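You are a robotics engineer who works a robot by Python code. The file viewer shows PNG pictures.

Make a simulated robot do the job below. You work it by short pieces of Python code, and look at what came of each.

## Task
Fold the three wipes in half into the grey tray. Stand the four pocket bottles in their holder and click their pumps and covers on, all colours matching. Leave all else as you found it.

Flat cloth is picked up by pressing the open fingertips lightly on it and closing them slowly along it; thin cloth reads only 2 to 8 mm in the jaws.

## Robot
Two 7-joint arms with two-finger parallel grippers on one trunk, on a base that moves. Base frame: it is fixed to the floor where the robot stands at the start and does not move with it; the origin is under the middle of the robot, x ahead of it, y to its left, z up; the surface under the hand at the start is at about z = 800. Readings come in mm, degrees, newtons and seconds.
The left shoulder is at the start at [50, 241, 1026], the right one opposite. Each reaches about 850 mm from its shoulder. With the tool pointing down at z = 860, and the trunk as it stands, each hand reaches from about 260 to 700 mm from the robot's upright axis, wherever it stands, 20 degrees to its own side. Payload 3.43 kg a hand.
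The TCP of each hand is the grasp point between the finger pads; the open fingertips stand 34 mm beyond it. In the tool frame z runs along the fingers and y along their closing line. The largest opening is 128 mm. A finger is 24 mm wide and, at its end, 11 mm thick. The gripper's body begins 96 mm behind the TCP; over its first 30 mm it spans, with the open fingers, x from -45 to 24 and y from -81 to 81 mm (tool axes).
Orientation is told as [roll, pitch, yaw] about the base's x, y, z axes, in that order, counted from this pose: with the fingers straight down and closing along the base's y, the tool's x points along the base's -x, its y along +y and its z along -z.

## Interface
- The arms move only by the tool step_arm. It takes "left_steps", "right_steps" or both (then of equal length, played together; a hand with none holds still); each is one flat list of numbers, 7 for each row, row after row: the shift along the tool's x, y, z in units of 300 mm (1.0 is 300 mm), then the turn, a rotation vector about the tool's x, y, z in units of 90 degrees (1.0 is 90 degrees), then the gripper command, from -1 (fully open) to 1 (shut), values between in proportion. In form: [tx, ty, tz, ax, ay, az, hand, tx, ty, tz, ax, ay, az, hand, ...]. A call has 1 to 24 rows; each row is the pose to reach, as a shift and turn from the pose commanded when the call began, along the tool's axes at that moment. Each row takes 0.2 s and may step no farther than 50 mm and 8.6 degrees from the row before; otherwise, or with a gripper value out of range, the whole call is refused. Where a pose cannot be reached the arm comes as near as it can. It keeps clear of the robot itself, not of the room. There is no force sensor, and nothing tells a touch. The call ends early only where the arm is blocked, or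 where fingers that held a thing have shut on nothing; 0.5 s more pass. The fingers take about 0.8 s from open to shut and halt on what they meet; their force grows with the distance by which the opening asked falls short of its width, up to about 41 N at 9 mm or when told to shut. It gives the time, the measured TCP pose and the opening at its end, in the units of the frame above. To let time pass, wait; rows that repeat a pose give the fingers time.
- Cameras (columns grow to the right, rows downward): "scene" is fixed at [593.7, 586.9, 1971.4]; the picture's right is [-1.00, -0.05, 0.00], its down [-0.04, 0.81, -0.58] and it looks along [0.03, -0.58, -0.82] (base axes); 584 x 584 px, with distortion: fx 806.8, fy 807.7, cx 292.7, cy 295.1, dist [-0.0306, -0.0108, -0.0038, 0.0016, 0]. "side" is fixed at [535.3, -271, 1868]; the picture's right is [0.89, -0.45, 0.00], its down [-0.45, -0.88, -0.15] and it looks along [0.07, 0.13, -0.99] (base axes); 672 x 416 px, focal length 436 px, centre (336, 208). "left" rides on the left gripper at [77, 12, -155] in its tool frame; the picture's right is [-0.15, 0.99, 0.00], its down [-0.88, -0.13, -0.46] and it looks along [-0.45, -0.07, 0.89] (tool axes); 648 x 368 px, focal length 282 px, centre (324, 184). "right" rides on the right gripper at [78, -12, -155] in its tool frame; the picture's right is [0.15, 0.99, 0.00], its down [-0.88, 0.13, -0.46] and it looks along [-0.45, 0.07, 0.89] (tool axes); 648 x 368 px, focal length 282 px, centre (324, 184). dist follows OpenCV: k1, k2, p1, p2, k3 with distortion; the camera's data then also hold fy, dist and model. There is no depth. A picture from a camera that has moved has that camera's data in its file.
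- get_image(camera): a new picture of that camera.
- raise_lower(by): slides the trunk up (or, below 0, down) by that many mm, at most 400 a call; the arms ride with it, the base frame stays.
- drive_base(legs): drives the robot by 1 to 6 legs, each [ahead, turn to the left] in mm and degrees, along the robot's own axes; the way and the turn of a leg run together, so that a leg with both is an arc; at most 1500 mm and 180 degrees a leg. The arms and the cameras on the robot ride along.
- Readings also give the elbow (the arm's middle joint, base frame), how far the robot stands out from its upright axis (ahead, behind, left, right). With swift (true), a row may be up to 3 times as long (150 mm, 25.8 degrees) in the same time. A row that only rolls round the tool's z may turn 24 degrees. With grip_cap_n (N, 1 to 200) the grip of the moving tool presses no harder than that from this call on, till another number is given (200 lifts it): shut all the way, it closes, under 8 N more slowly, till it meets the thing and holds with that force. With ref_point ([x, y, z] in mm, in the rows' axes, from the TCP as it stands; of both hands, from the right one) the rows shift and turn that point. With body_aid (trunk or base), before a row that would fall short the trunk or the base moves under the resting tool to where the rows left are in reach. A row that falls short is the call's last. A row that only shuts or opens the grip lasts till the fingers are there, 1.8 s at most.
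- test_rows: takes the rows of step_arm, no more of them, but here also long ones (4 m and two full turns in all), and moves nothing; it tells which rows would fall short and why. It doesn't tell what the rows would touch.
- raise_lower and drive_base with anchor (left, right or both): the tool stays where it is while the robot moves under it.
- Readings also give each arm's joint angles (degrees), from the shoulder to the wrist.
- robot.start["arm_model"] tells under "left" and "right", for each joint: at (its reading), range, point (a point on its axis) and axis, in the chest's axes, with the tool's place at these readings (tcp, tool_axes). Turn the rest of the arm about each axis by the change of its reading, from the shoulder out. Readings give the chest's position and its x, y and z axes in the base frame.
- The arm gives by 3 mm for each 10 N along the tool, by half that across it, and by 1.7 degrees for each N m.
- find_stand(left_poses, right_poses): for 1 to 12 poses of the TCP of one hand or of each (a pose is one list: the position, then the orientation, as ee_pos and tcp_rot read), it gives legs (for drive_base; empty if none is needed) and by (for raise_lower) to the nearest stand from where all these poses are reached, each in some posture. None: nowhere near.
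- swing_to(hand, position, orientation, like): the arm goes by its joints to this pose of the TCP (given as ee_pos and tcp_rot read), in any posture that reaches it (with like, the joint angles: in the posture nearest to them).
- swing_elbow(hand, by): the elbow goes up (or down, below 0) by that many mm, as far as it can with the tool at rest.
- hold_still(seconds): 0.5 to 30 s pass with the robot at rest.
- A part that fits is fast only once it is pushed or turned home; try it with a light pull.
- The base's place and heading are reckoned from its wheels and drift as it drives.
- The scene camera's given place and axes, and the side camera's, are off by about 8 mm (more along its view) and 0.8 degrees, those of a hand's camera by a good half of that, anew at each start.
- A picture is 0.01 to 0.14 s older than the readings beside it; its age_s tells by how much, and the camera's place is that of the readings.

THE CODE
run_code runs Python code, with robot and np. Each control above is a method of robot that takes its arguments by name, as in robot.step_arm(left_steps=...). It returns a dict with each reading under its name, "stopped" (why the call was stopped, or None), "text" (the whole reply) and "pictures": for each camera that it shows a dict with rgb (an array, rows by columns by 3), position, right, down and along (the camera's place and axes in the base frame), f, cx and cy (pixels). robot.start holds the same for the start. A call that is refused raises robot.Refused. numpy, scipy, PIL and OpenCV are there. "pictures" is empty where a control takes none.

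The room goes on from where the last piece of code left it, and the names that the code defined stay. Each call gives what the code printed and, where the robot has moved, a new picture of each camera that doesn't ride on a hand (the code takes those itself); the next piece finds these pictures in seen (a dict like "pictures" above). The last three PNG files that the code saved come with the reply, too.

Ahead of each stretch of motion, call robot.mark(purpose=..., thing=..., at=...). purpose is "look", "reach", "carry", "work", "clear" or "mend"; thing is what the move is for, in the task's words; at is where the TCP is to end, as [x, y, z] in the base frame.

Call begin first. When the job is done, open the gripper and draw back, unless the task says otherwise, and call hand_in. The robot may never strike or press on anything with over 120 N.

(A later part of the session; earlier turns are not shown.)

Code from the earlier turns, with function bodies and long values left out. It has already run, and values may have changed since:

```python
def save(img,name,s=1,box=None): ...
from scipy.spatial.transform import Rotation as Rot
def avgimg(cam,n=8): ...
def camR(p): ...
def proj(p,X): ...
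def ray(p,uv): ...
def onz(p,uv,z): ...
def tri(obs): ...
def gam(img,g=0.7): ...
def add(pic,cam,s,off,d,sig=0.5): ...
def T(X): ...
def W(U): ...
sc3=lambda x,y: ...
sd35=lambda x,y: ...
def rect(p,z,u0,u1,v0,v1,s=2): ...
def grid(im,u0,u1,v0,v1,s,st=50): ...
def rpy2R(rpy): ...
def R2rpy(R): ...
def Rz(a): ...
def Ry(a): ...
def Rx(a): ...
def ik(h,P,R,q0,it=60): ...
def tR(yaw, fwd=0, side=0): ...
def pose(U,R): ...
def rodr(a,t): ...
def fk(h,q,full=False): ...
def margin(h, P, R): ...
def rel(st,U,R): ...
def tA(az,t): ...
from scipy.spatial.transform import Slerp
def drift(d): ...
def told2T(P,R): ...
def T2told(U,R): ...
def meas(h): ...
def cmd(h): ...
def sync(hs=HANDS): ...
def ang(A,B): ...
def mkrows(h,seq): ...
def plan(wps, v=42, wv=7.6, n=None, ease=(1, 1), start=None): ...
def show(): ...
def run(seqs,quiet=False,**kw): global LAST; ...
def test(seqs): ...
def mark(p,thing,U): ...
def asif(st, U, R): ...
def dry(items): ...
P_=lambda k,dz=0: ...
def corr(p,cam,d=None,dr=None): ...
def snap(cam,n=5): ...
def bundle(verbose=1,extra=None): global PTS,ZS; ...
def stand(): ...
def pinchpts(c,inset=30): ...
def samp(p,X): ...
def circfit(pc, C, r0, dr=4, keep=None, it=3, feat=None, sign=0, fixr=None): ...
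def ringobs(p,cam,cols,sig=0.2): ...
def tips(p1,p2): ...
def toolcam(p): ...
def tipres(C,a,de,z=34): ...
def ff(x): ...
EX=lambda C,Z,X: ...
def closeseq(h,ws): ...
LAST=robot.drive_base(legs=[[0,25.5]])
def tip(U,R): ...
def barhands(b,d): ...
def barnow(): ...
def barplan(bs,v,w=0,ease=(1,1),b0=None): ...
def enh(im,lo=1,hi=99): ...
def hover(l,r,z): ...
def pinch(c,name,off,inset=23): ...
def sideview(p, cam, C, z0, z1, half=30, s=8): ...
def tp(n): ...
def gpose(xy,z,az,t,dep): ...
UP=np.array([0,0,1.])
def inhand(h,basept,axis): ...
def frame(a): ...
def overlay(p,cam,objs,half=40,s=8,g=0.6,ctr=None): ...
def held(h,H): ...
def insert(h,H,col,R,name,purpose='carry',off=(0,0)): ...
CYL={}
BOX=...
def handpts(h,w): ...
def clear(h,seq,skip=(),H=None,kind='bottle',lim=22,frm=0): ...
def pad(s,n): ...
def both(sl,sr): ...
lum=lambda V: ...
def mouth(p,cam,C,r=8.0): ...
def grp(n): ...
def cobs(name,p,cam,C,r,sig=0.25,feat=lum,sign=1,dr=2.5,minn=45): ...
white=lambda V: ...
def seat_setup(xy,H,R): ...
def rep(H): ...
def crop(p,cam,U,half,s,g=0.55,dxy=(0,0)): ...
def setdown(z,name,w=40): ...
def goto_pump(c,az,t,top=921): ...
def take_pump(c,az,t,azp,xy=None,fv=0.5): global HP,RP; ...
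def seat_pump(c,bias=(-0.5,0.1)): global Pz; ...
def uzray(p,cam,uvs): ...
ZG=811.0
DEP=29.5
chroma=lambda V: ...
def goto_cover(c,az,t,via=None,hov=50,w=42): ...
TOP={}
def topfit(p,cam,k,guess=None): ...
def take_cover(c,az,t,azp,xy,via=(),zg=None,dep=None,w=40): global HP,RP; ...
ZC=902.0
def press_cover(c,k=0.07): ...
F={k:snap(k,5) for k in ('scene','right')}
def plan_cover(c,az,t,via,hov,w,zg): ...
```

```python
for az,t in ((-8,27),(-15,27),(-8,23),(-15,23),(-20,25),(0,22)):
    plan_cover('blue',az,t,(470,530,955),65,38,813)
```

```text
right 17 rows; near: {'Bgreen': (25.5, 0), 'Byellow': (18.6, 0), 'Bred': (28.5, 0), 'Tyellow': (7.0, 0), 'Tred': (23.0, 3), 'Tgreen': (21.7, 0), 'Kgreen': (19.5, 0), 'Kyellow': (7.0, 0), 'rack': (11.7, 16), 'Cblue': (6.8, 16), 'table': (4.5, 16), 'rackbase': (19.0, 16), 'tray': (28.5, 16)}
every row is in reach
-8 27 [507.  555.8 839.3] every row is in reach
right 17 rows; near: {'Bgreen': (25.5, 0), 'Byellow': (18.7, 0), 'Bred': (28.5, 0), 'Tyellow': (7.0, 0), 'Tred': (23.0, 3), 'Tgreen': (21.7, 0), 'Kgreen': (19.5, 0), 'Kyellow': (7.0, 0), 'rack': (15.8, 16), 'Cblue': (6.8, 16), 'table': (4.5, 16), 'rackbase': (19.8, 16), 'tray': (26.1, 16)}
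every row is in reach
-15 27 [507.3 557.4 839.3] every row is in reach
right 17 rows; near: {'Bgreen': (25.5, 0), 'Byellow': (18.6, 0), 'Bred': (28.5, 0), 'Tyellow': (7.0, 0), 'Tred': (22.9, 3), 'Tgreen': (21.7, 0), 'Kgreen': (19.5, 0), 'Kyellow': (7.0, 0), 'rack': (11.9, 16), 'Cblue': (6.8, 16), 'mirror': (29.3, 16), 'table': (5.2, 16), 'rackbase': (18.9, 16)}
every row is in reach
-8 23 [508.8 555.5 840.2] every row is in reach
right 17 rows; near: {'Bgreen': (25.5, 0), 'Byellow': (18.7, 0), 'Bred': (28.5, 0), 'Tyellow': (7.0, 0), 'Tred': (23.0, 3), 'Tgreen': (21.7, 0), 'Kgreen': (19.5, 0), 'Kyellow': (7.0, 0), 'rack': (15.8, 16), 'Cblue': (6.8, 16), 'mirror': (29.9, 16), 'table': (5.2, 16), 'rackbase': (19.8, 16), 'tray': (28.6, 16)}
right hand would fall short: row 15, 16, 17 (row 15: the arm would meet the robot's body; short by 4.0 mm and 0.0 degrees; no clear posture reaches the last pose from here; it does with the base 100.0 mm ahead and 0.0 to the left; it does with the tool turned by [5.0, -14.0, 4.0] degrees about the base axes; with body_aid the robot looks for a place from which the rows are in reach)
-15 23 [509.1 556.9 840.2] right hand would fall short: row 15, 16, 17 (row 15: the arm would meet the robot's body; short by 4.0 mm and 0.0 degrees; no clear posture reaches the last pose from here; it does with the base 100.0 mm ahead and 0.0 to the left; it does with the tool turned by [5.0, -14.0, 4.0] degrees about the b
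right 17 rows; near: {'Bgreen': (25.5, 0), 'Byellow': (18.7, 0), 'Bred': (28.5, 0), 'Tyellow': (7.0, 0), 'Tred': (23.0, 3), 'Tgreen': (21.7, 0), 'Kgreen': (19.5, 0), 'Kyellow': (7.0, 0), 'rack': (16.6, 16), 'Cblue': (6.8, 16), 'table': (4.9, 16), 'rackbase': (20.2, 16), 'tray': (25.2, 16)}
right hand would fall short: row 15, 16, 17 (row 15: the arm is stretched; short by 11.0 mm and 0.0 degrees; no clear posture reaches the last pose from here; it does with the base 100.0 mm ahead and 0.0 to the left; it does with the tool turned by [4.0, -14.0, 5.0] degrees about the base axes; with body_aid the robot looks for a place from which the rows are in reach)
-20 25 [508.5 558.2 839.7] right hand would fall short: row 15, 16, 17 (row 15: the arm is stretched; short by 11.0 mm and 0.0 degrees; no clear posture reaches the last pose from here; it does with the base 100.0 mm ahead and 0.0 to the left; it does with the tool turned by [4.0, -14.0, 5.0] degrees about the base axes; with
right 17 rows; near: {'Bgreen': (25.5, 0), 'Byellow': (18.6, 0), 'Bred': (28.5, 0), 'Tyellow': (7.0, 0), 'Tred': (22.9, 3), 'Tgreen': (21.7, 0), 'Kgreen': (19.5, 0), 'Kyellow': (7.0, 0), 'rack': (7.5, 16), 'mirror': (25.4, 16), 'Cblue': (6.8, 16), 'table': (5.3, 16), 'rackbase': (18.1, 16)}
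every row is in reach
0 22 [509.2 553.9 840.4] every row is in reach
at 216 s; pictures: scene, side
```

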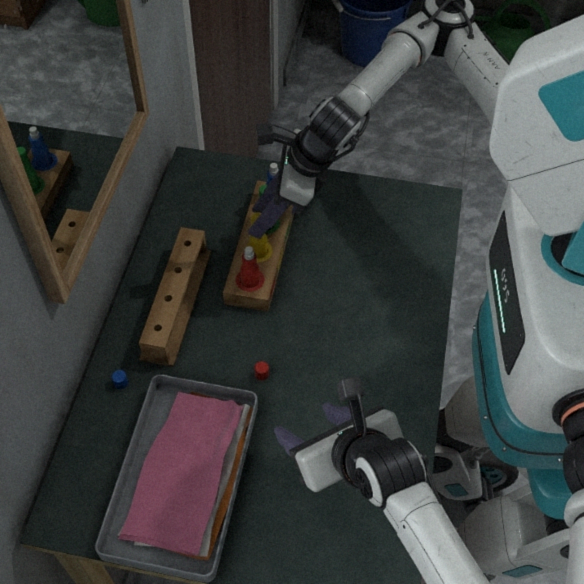

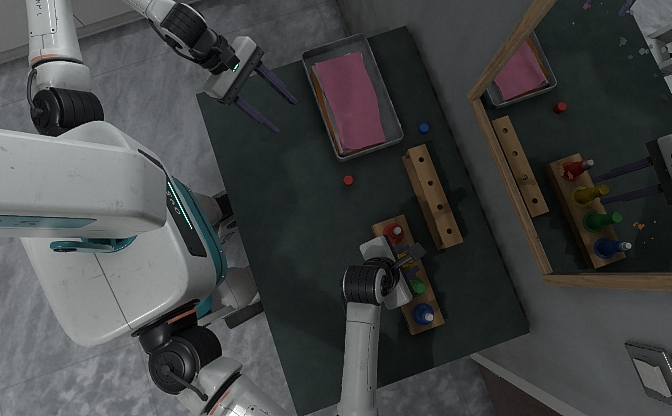

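```python
print(LAST['chest position'],LAST['chest axes'],LAST['right_joint angles'],LAST['trunk travel left (down, up)'])
am=robot.start['arm_model']['right']
print(am)
print('elbow T',T(np.array(LAST['right_elbow'])).round(0),'shoulder T',T(np.array([50,-241,1026.])).round(0))
g=gpose(tp('Cblue'),813,-5,27,DEP)
for d in (180,236,280): print(d,(g[0]-d*g[1][:,2]).round(0))
plan_cover('blue',-5,27,(470,530,955),65,38,813)
```

```text
[189.2, -40.2, 1125.4] [[0.9995, 0.0308, 0.0], [-0.0308, 0.9995, 0.0], [0.0, 0.0, 1.0]] [103.8, 67.1, -100.1, 124.4, -108.3, 76.8, 64.7] [-297.0, 104.0]
{'at': [-10.83, 136.77, 46.96, 116.6, -36.61, 90.2, -128.47], 'range': [[-66.0, 170.0], [-23.0, 147.0], [-147.0, 147.0], [2.0, 144.0], [-164.0, 164.0], [-115.0, 115.0], [-172.0, 172.0]], 'point': [[50.0, -176.8, 0.0], [50.0, -241.2, 0.0], [62.7, -304.8, 66.6], [107.7, -442.8, 229.1], [176.8, -375.1, 245.6], [303.7, -215.4, 246.5], [303.7, -215.4, 191.5]], 'axis': [[0.0, -1.0, 0.0], [-0.9822, 0.0, 0.1879], [0.1369, -0.6849, 0.7157], [-0.63, 0.4974, 0.5965], [0.6222, 0.7828, 0.0044], [-0.7828, 0.6222, 0.0002], [0.0004, 0.0008, -1.0]], 'slides': [False, False, False, False, False, False, False], 'tcp': [303.8, -215.2, 10.5], 'tool_axes': [[-1.0, 0.0001, -0.0004], [0.0001, 1.0, 0.0008], [0.0004, 0.0008, -1.0]]}
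elbow T [  93.  -15. 1155.] shoulder T [-288.  248. 1026.]
180 [ 425.  562. 1000.]
236 [ 400.  564. 1050.]
280 [ 380.  566. 1089.]
right 17 rows; near: {'Bgreen': (25.5, 0), 'Byellow': (18.6, 0), 'Bred': (28.5, 0), 'Tyellow': (7.0, 0), 'Tred': (22.9, 3), 'Tgreen': (21.7, 0), 'Kgreen': (19.5, 0), 'Kyellow': (7.0, 0), 'rack': (9.5, 16), 'Cblue': (6.8, 16), 'table': (4.5, 16), 'rackbase': (18.5, 16), 'tray': (29.4, 16)}
every row is in reach
-5 27 [506.9 555.1 839.3] every row is in reach
at 216 s; pictures: scene, side
```

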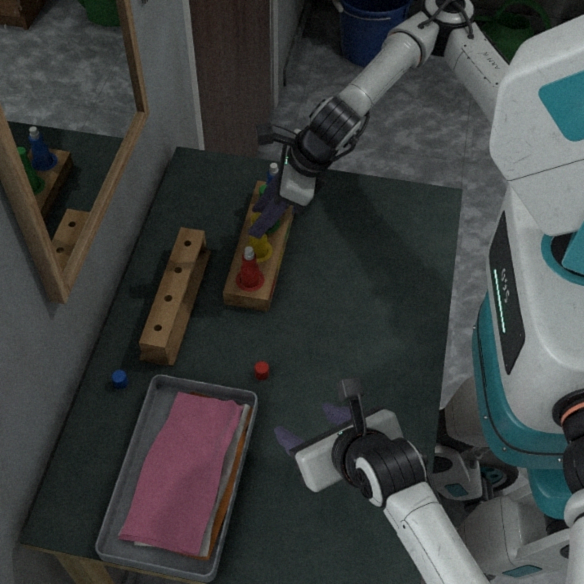

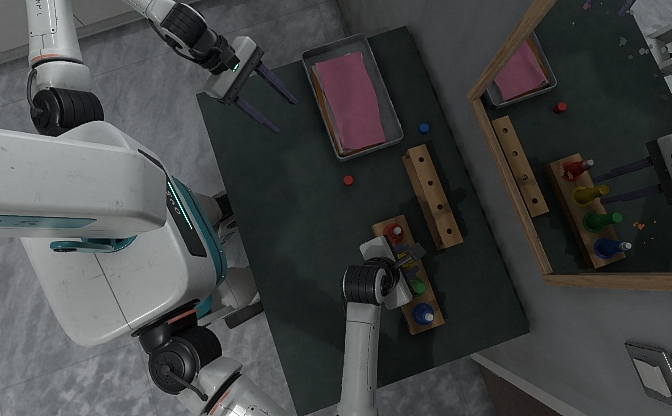

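```python
p,ct=goto_cover('blue',-5,27,via=(470,530,955),hov=65,w=38)
print(cmd('right')[0].round(1),meas('right')[0].round(1),LAST['right_elbow'],LAST['chest position'])
ob=[('cover',np.r_[ct[:2],799.4],UP)]
save(overlay(p,'right',ob,48,8,0.6,np.r_[ct[:2],812]),'a.png'); save(gam(p['rgb'],.7),'b.png',2)
```

```text
right 15 rows; near: {'Byellow': (18.6, 0), 'Tyellow': (7.0, 0), 'Tgreen': (21.7, 0), 'Kgreen': (19.5, 0), 'Kyellow': (7.0, 0)}
every row is in reach
cover top [520.2 554.9 822.9] 11.6 84 model [520.2 553.9 822.9]
[505.9 555.1 902.3] [506.3 555.3 902.1] [552.0, -224.0, 1133.0] [189.3, -40.2, 1126.7]
at 220 s; pictures: scene, side, a.png, b.png
```

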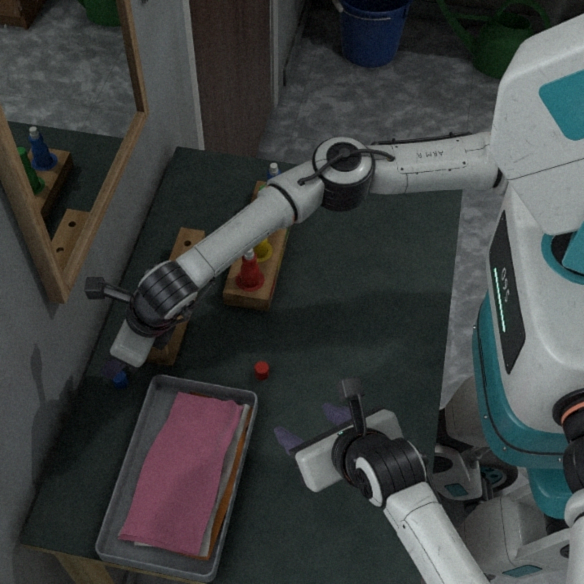

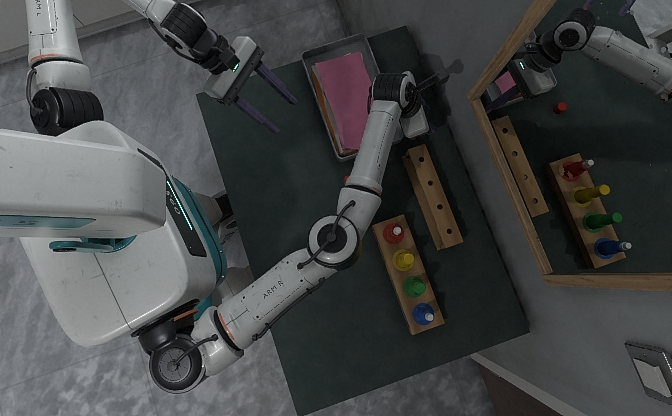

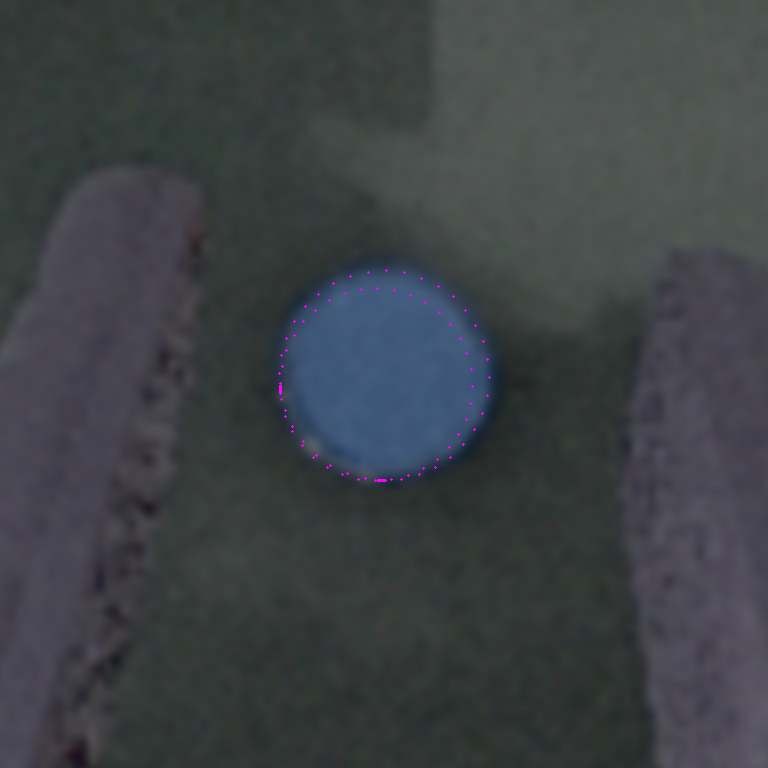

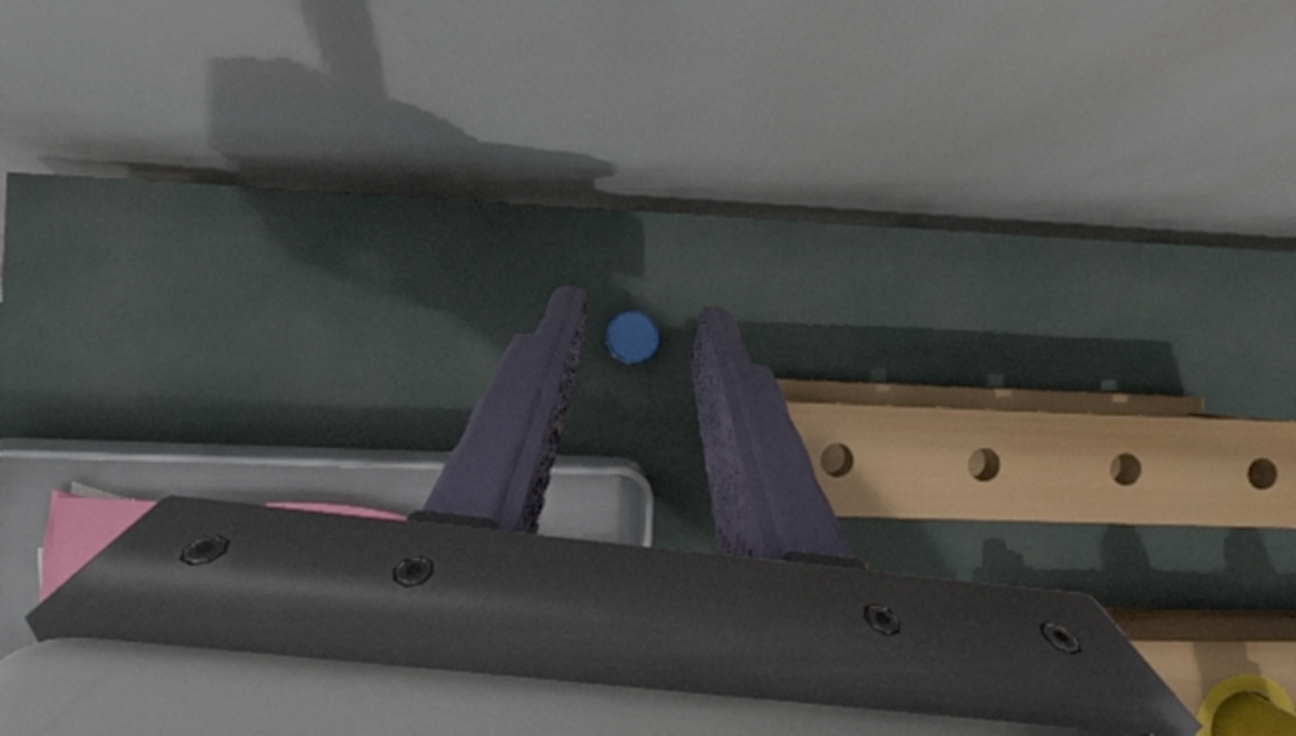

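```python
F=take_cover('blue',-5,27,-3,ct*0.7+tp('Cblue')*0.3,via=[(468,505,-8),(428,335,14),(395,180,14)],zg=813,w=38)
```

```text
right 8 rows; near: {'rack': (8.9, 7), 'Cblue': (6.5, 4), 'table': (4.5, 6)}
w 21.6
(array([-5.75883815,  0.        , 40.84283031]), array([ 0.45497375,  0.00262384, -0.89050099]))
right 21 rows; near: {'Tblue': (15.6, 20)}
every row is in reach
part base [350.9 133.3 936.6] axis [ 0.003 -0.003  1.   ] give [0.5 0.8 0.1] ~N 0.2 w 21.6
red (array([351.25, 329.5 ]), 6.69, 77)
at 226 s; pictures: scene, side, a.png, b.png
```

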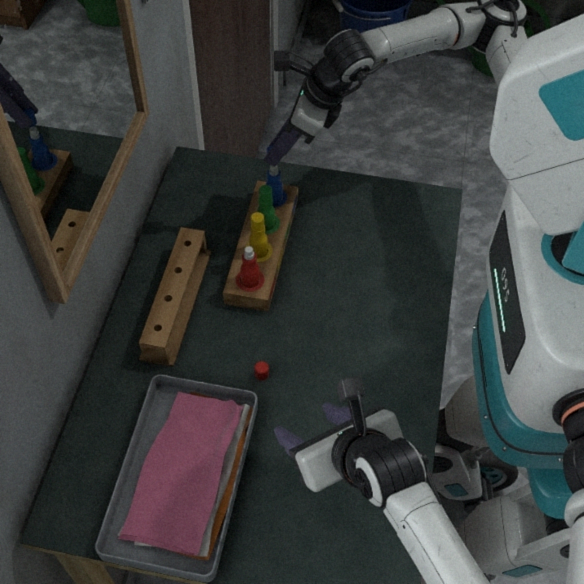

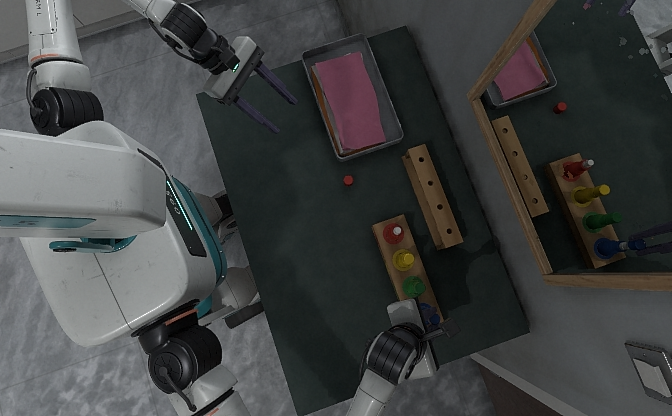

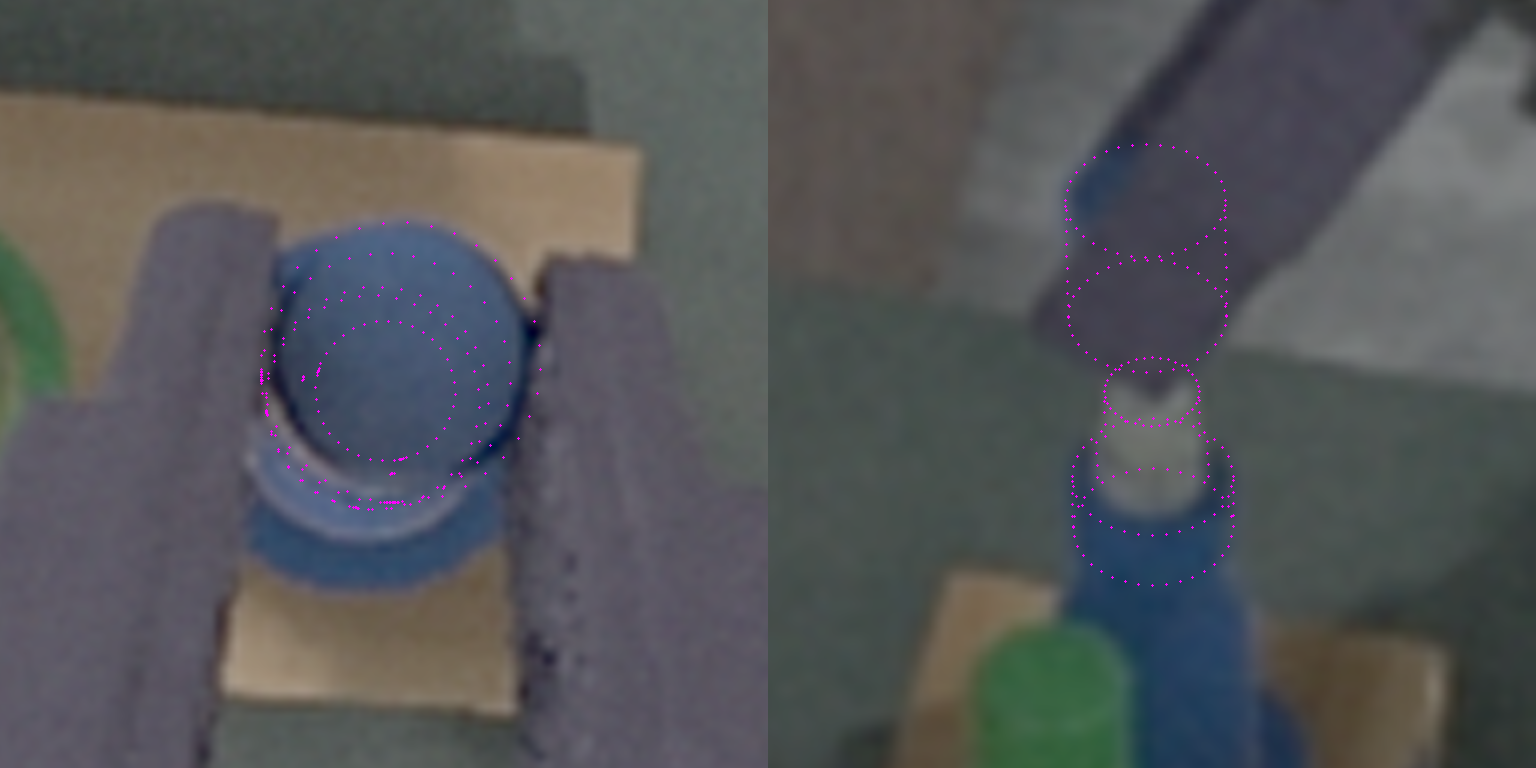

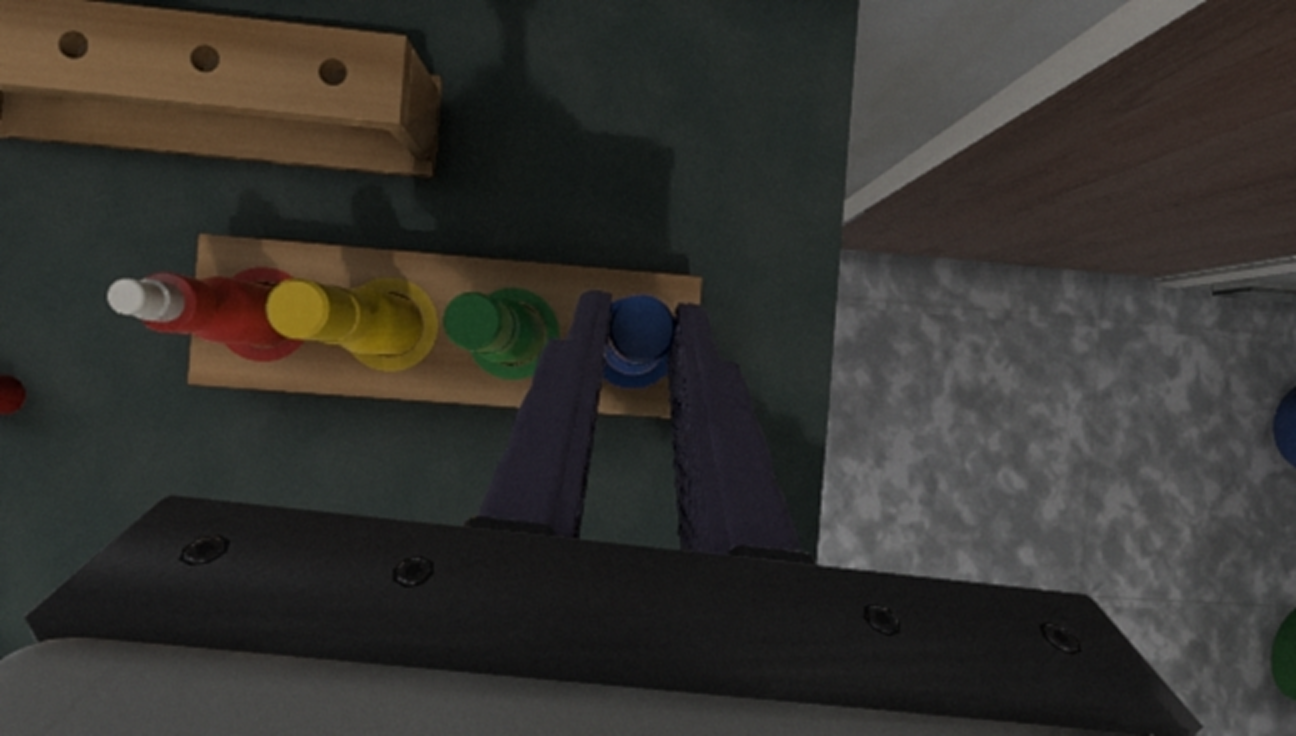

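```python
c='blue'
Pz,e0=seat_setup(TOP[c]+[-0.1,-0.1],HP,RP)
mark('work',c+' cover',Pz(902))
run({'right':[(Pz(z),RP,0) for z in (932,926,921.5,918,915,912,909,906,903.5,901.5,900)]},True); rep(HP)
F={k:snap(k,5) for k in ('scene','right')}
ob=[('cover',*held('right',HP))]
save(np.hstack([overlay(F['right'],'right',ob,48,8,0.5,held('right',HP)[0]-5*UP),overlay(F['scene'],'scene',ob,32,12,0.6,held('right',HP)[0]-5*UP)]),'a.png')
```

```text
part base [350.7 132.5 902.9] axis [-0.004 -0.003  1.   ] give [0.6 0.9 2.9] ~N 9.5 w 21.6
at 229 s; pictures: scene, side, a.png
```

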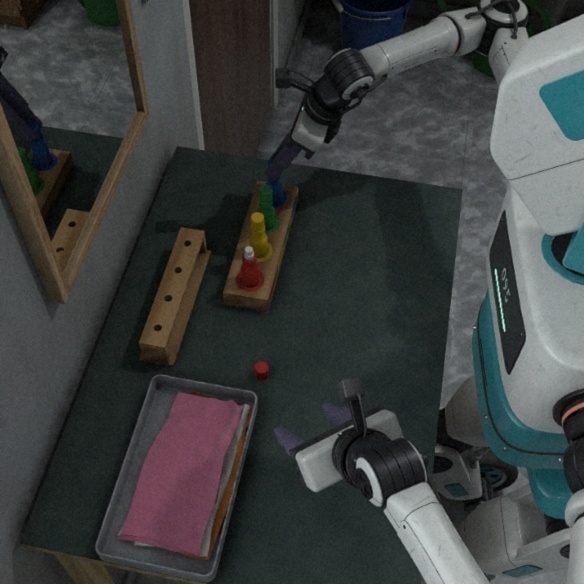

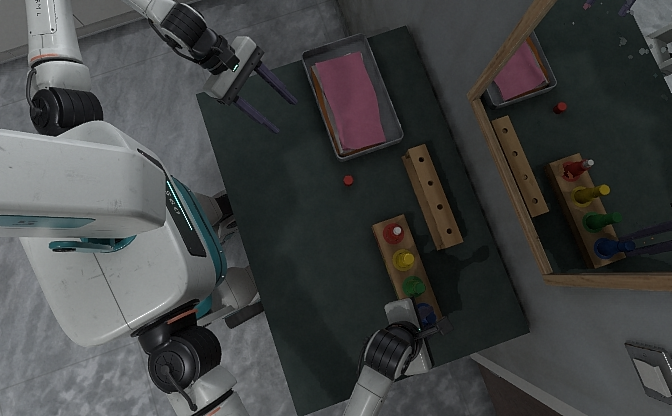

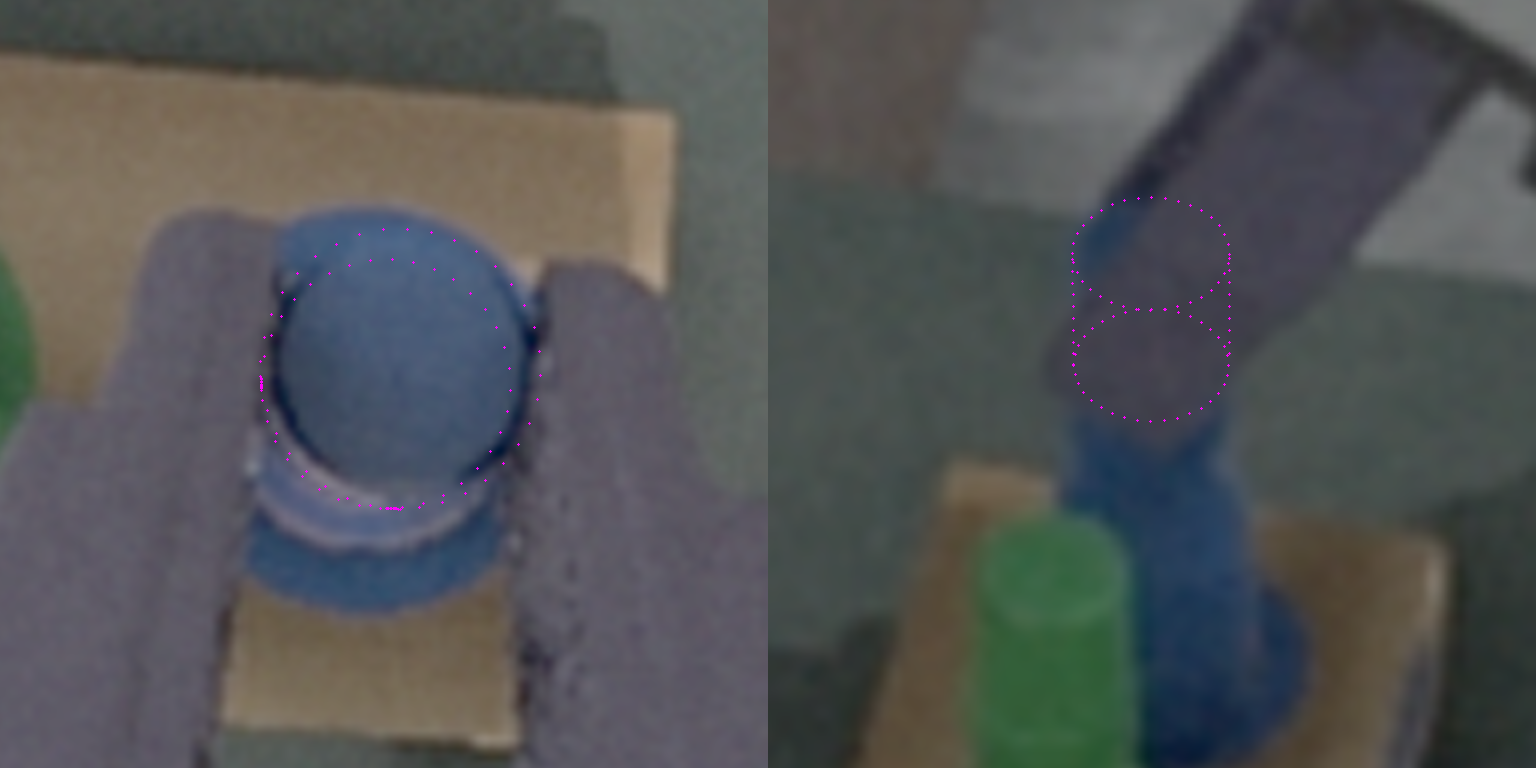

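```python
press_cover('blue',0.14)
```

```text
part base [350.3 132.9 901.6] axis [-0.021 -0.002  1.   ] give [ 1.4  1.6 11.3] ~N 37.5 w 21.6
part base [350.  132.4 913.1] axis [ 0.002 -0.003  1.   ] give [0.2 0.7 0.1] ~N 0.2 w 21.6
at 231 s; pictures: scene, side, a.png
```

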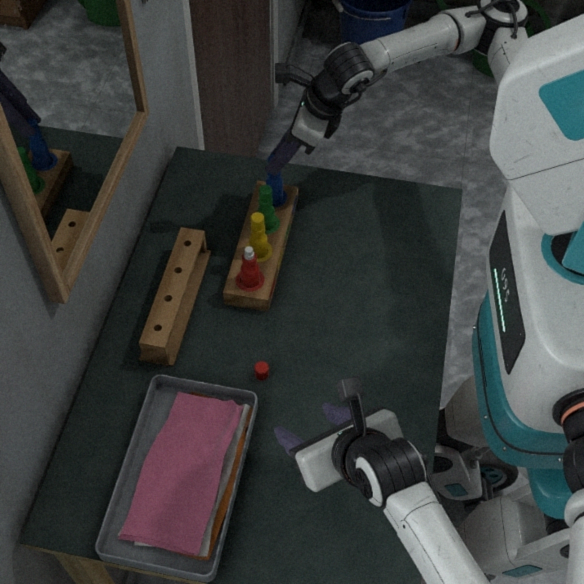

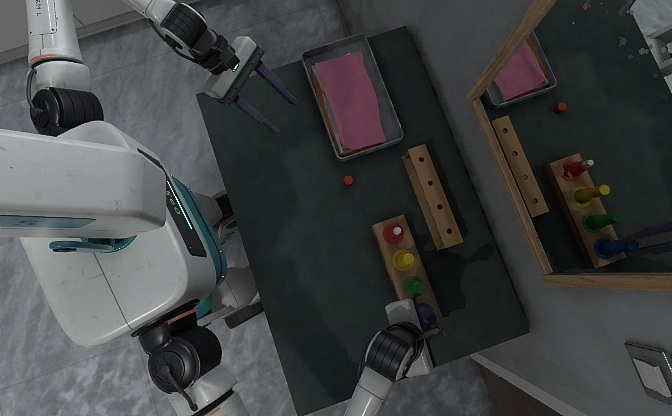

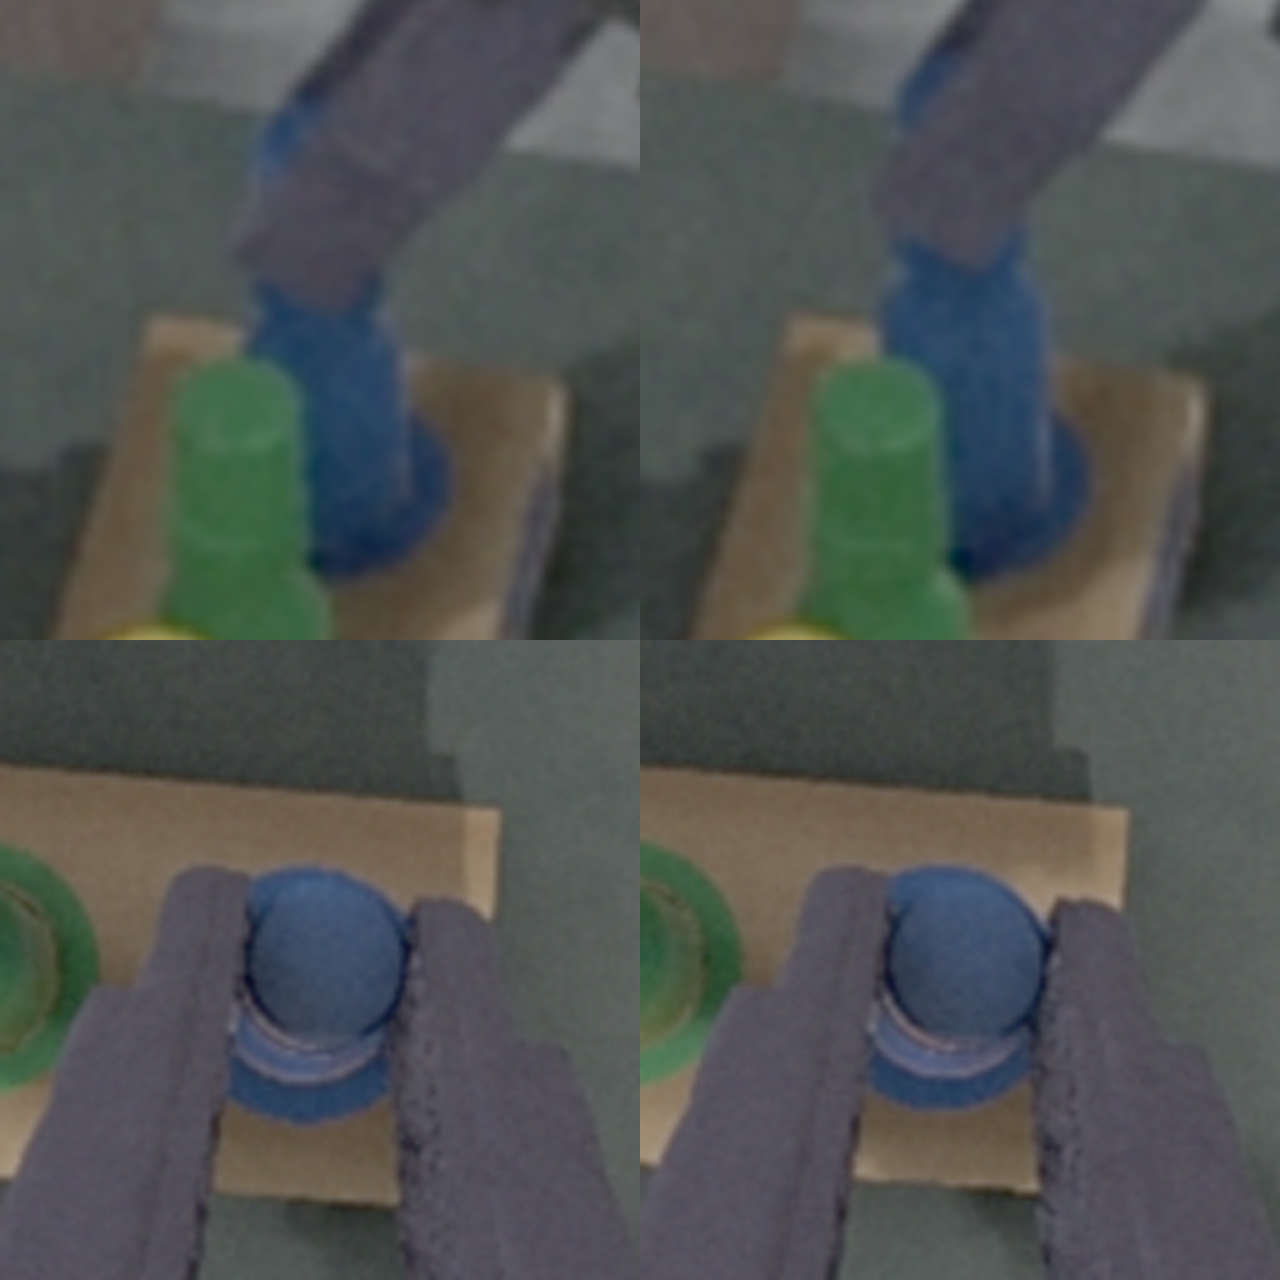

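```python
setdown(ZC+0.3,'blue cover')
CYL['Kblue']=(*tp('Hblue')[:2],12.3,891,926)
from scipy.spatial import cKDTree
Ul,Rl=cmd('left'); XL=Ul+handpts('left',64)@Rl.T
for az,t in ((0,10),(15,10),(25,12),(15,18)):
    plan_cover('red',az,t,(283,420,965),55,40,811)
    for dz in (0,55,120):
        g=gpose(tp('Cred'),811+dz,az,t,DEP); XR=g[0]+handpts('right',40)@g[1].T
        print('  to left hand',round(cKDTree(XL).query(XR)[0].min()),end='')
    print()
F={k:snap(k,5) for k in ('right',)}
save(gam(F['right']['rgb'],.7),'a.png',2)
```

```text
right 18 rows; near: {'Bblue': (18.5, 0), 'Bgreen': (26.3, 0), 'Tblue': (7.5, 0), 'Tgreen': (22.9, 0), 'Kgreen': (18.7, 3), 'Kblue': (7.5, 1), 'Kyellow': (27.3, 5), 'Cred': (8.0, 17), 'tray': (13.6, 17), 'table': (5.5, 17)}
every row is in reach
0 10 [290.9 491.5 840.1] every row is in reach
  to left hand 60  to left hand 67  to left hand 101
right 18 rows; near: {'Bblue': (18.5, 0), 'Bgreen': (26.3, 0), 'Tblue': (7.5, 0), 'Tgreen': (22.9, 0), 'Kgreen': (18.9, 3), 'Kblue': (7.5, 1), 'Kyellow': (28.0, 5), 'Cred': (7.9, 17), 'tray': (13.3, 17), 'table': (5.5, 17)}
every row is in reach
15 10 [291.1 490.2 840.1] every row is in reach
  to left hand 67  to left hand 69  to left hand 103
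right 18 rows; near: {'Bblue': (18.5, 0), 'Bgreen': (26.3, 0), 'Tblue': (7.5, 0), 'Tgreen': (22.9, 0), 'Kgreen': (19.1, 3), 'Kblue': (7.5, 1), 'Kyellow': (28.6, 7), 'Cred': (7.9, 17), 'tray': (14.7, 17), 'table': (5.1, 17)}
every row is in reach
25 12 [290.5 488.9 839.9] every row is in reach
  to left hand 78  to left hand 78  to left hand 109
right 18 rows; near: {'Bblue': (18.5, 0), 'Bgreen': (26.3, 0), 'Tblue': (7.5, 0), 'Tgreen': (22.9, 0), 'Kgreen': (18.8, 3), 'Kblue': (7.5, 1), 'Kyellow': (28.2, 5), 'Cred': (7.9, 17), 'tray': (14.5, 17), 'table': (4.0, 17)}
every row is in reach
15 18 [287.2 489.2 839.1] every row is in reach
  to left hand 65  to left hand 64  to left hand 94
at 233 s; pictures: scene, side, a.png
```

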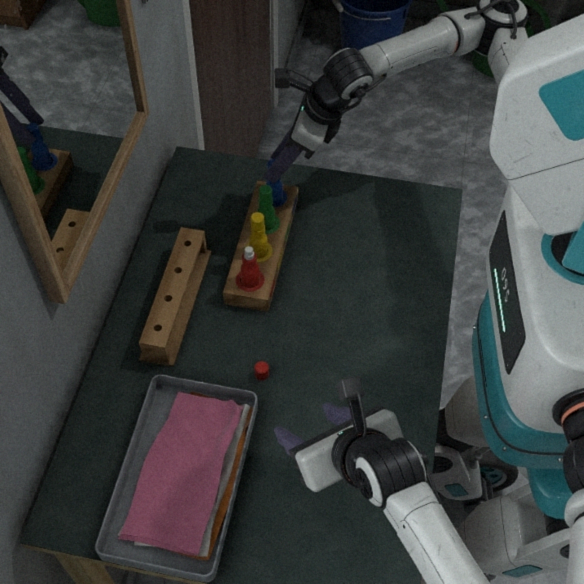

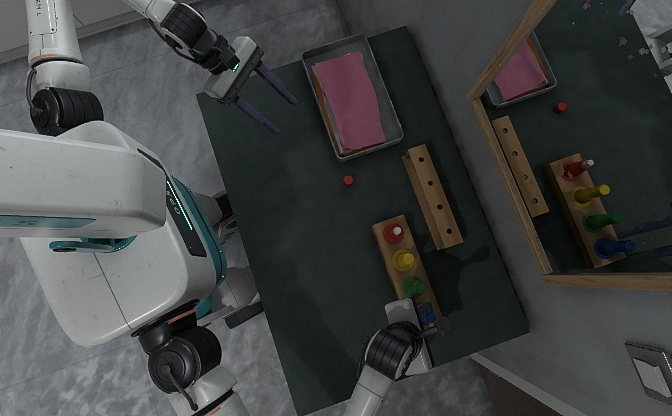

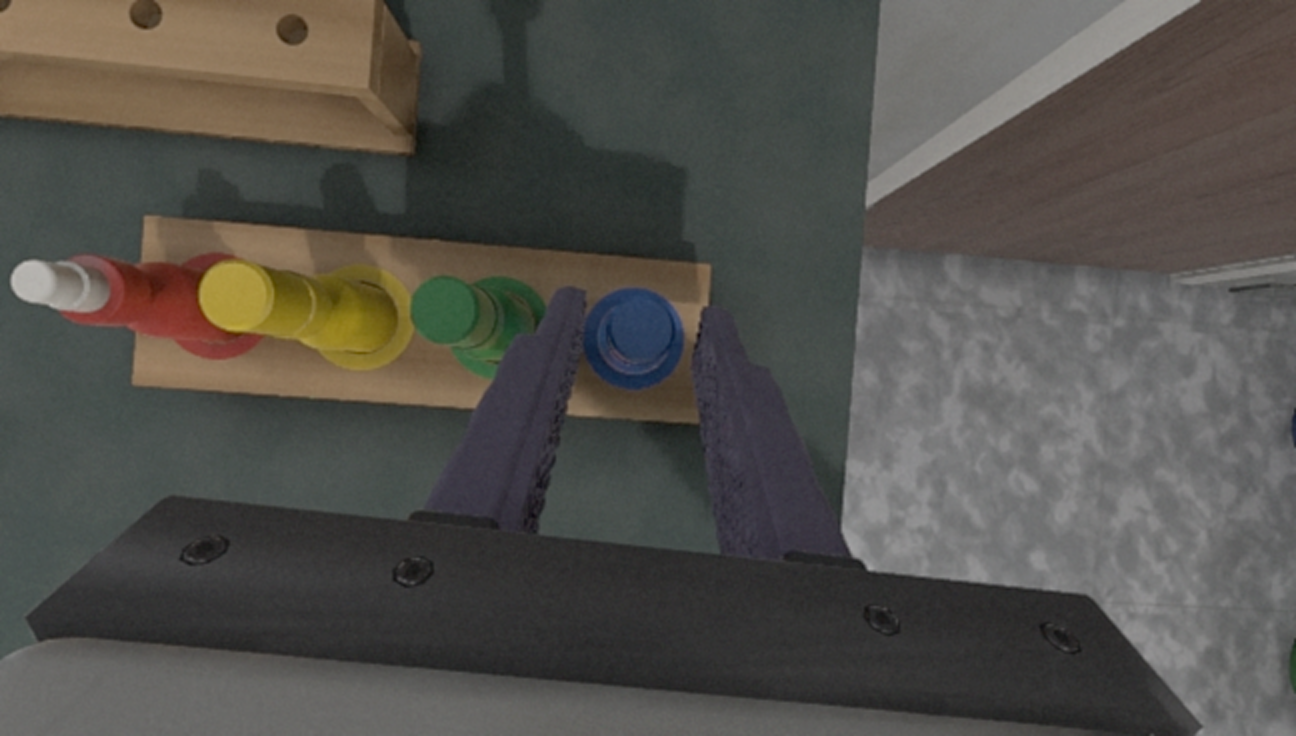

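```python
p,ct=goto_cover('red',15,10,via=(275,425,962),hov=52,w=40)
ob=[('cover',np.r_[ct[:2],799.4],UP)]
save(overlay(p,'right',ob,48,8,0.6,np.r_[ct[:2],812]),'a.png'); save(gam(p['rgb'],.7),'b.png',2)
print('red pump',topfit(p,'right','red'))
```

```text
right 16 rows; near: {'Bblue': (18.5, 0), 'Tblue': (7.5, 0), 'Kgreen': (19.1, 3), 'Kblue': (7.5, 1)}
every row is in reach
cover top [295.9 491.2 822.5] 11.48 76 model [296.  491.5 822.5]
red pump (array([351.45, 329.74]), 7.01, 32)
at 236 s; pictures: scene, side, a.png, b.png
```

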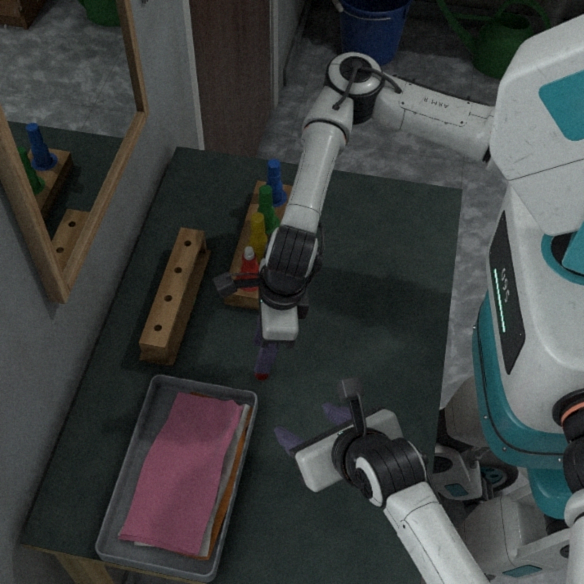

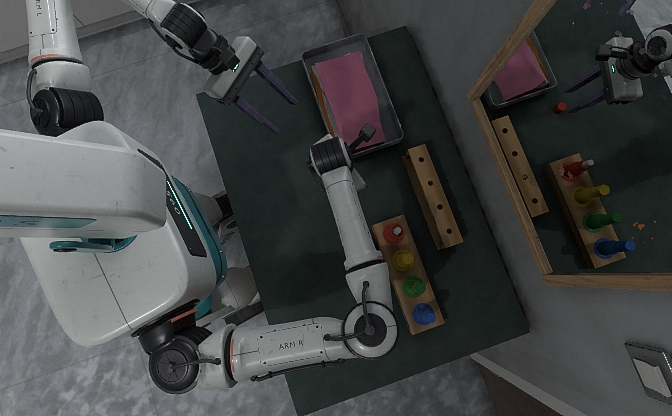

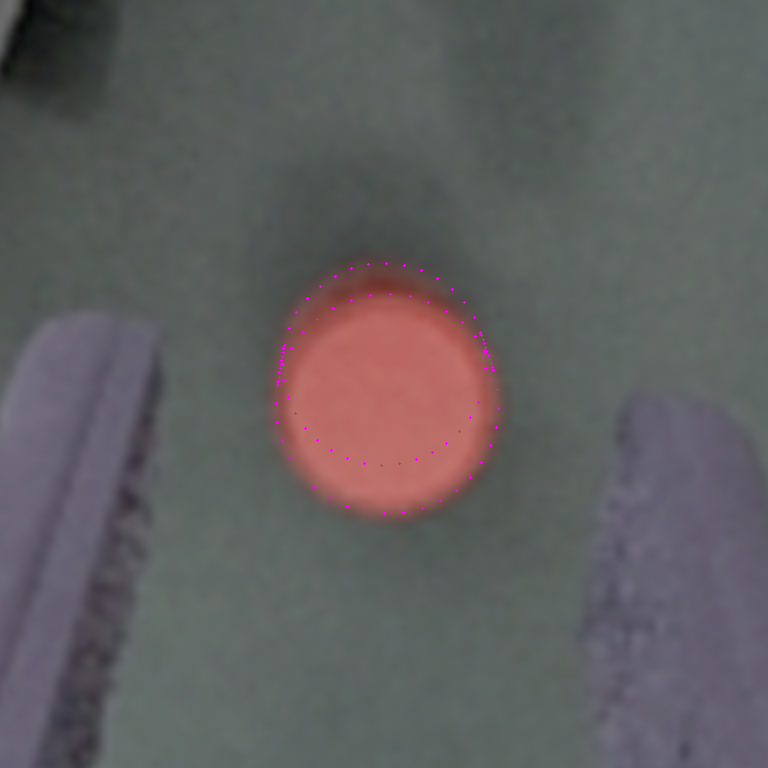

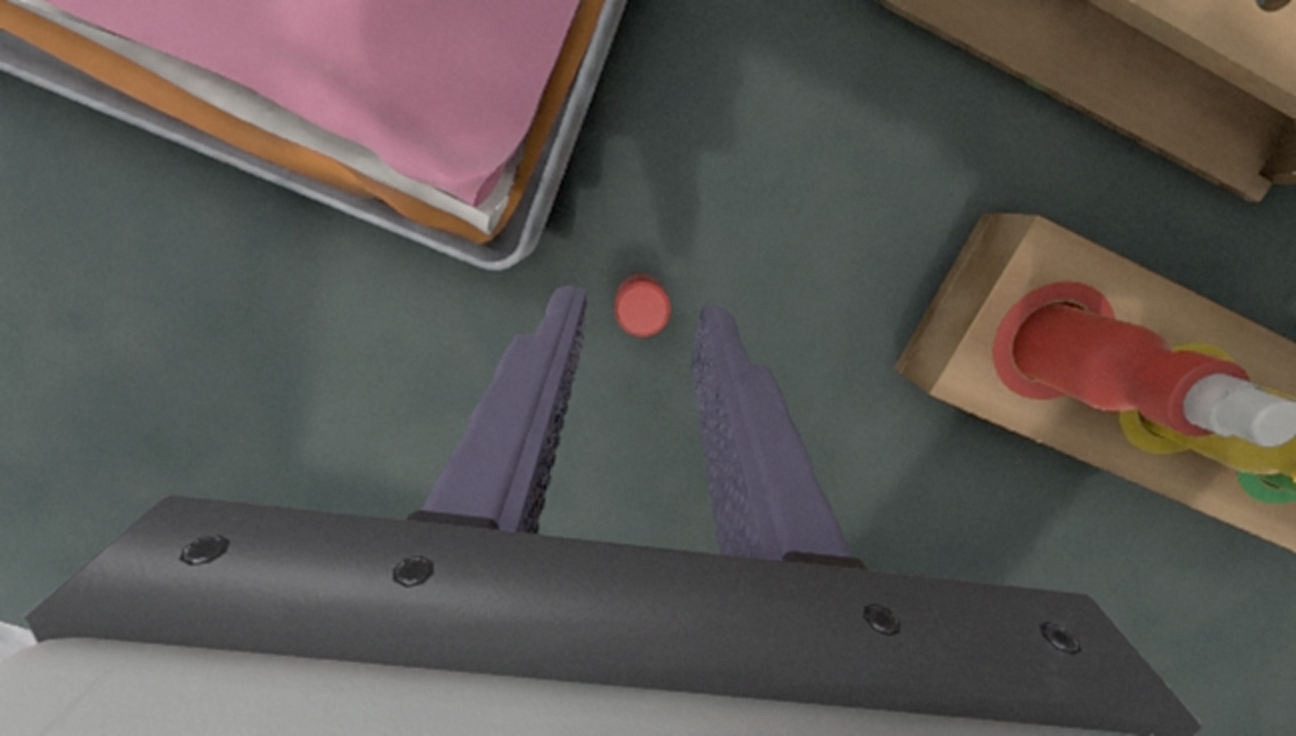

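```python
TOP['red']=np.array([351.25,329.7])
F=take_cover('red',15,10,10,(ct+tp('Cred'))/2,via=[(318,405,4)],zg=811.5,w=40)
```

```text
right 7 rows; near: {'Cred': (7.3, 6), 'table': (6.0, 6), 'tray': (14.1, 5)}
w 21.6
(array([-2.14376983,  0.        , 40.83020943]), array([ 0.17321775, -0.00067476, -0.98488332]))
right 12 rows; near: {'Tred': (15.6, 11)}
every row is in reach
part base [351.5 330.  936.2] axis [-0.003  0.005  1.   ] give [ 0.2  0.5 -0.4] ~N -1.4 w 21.4
at 241 s; pictures: scene, side, a.png, b.png
```

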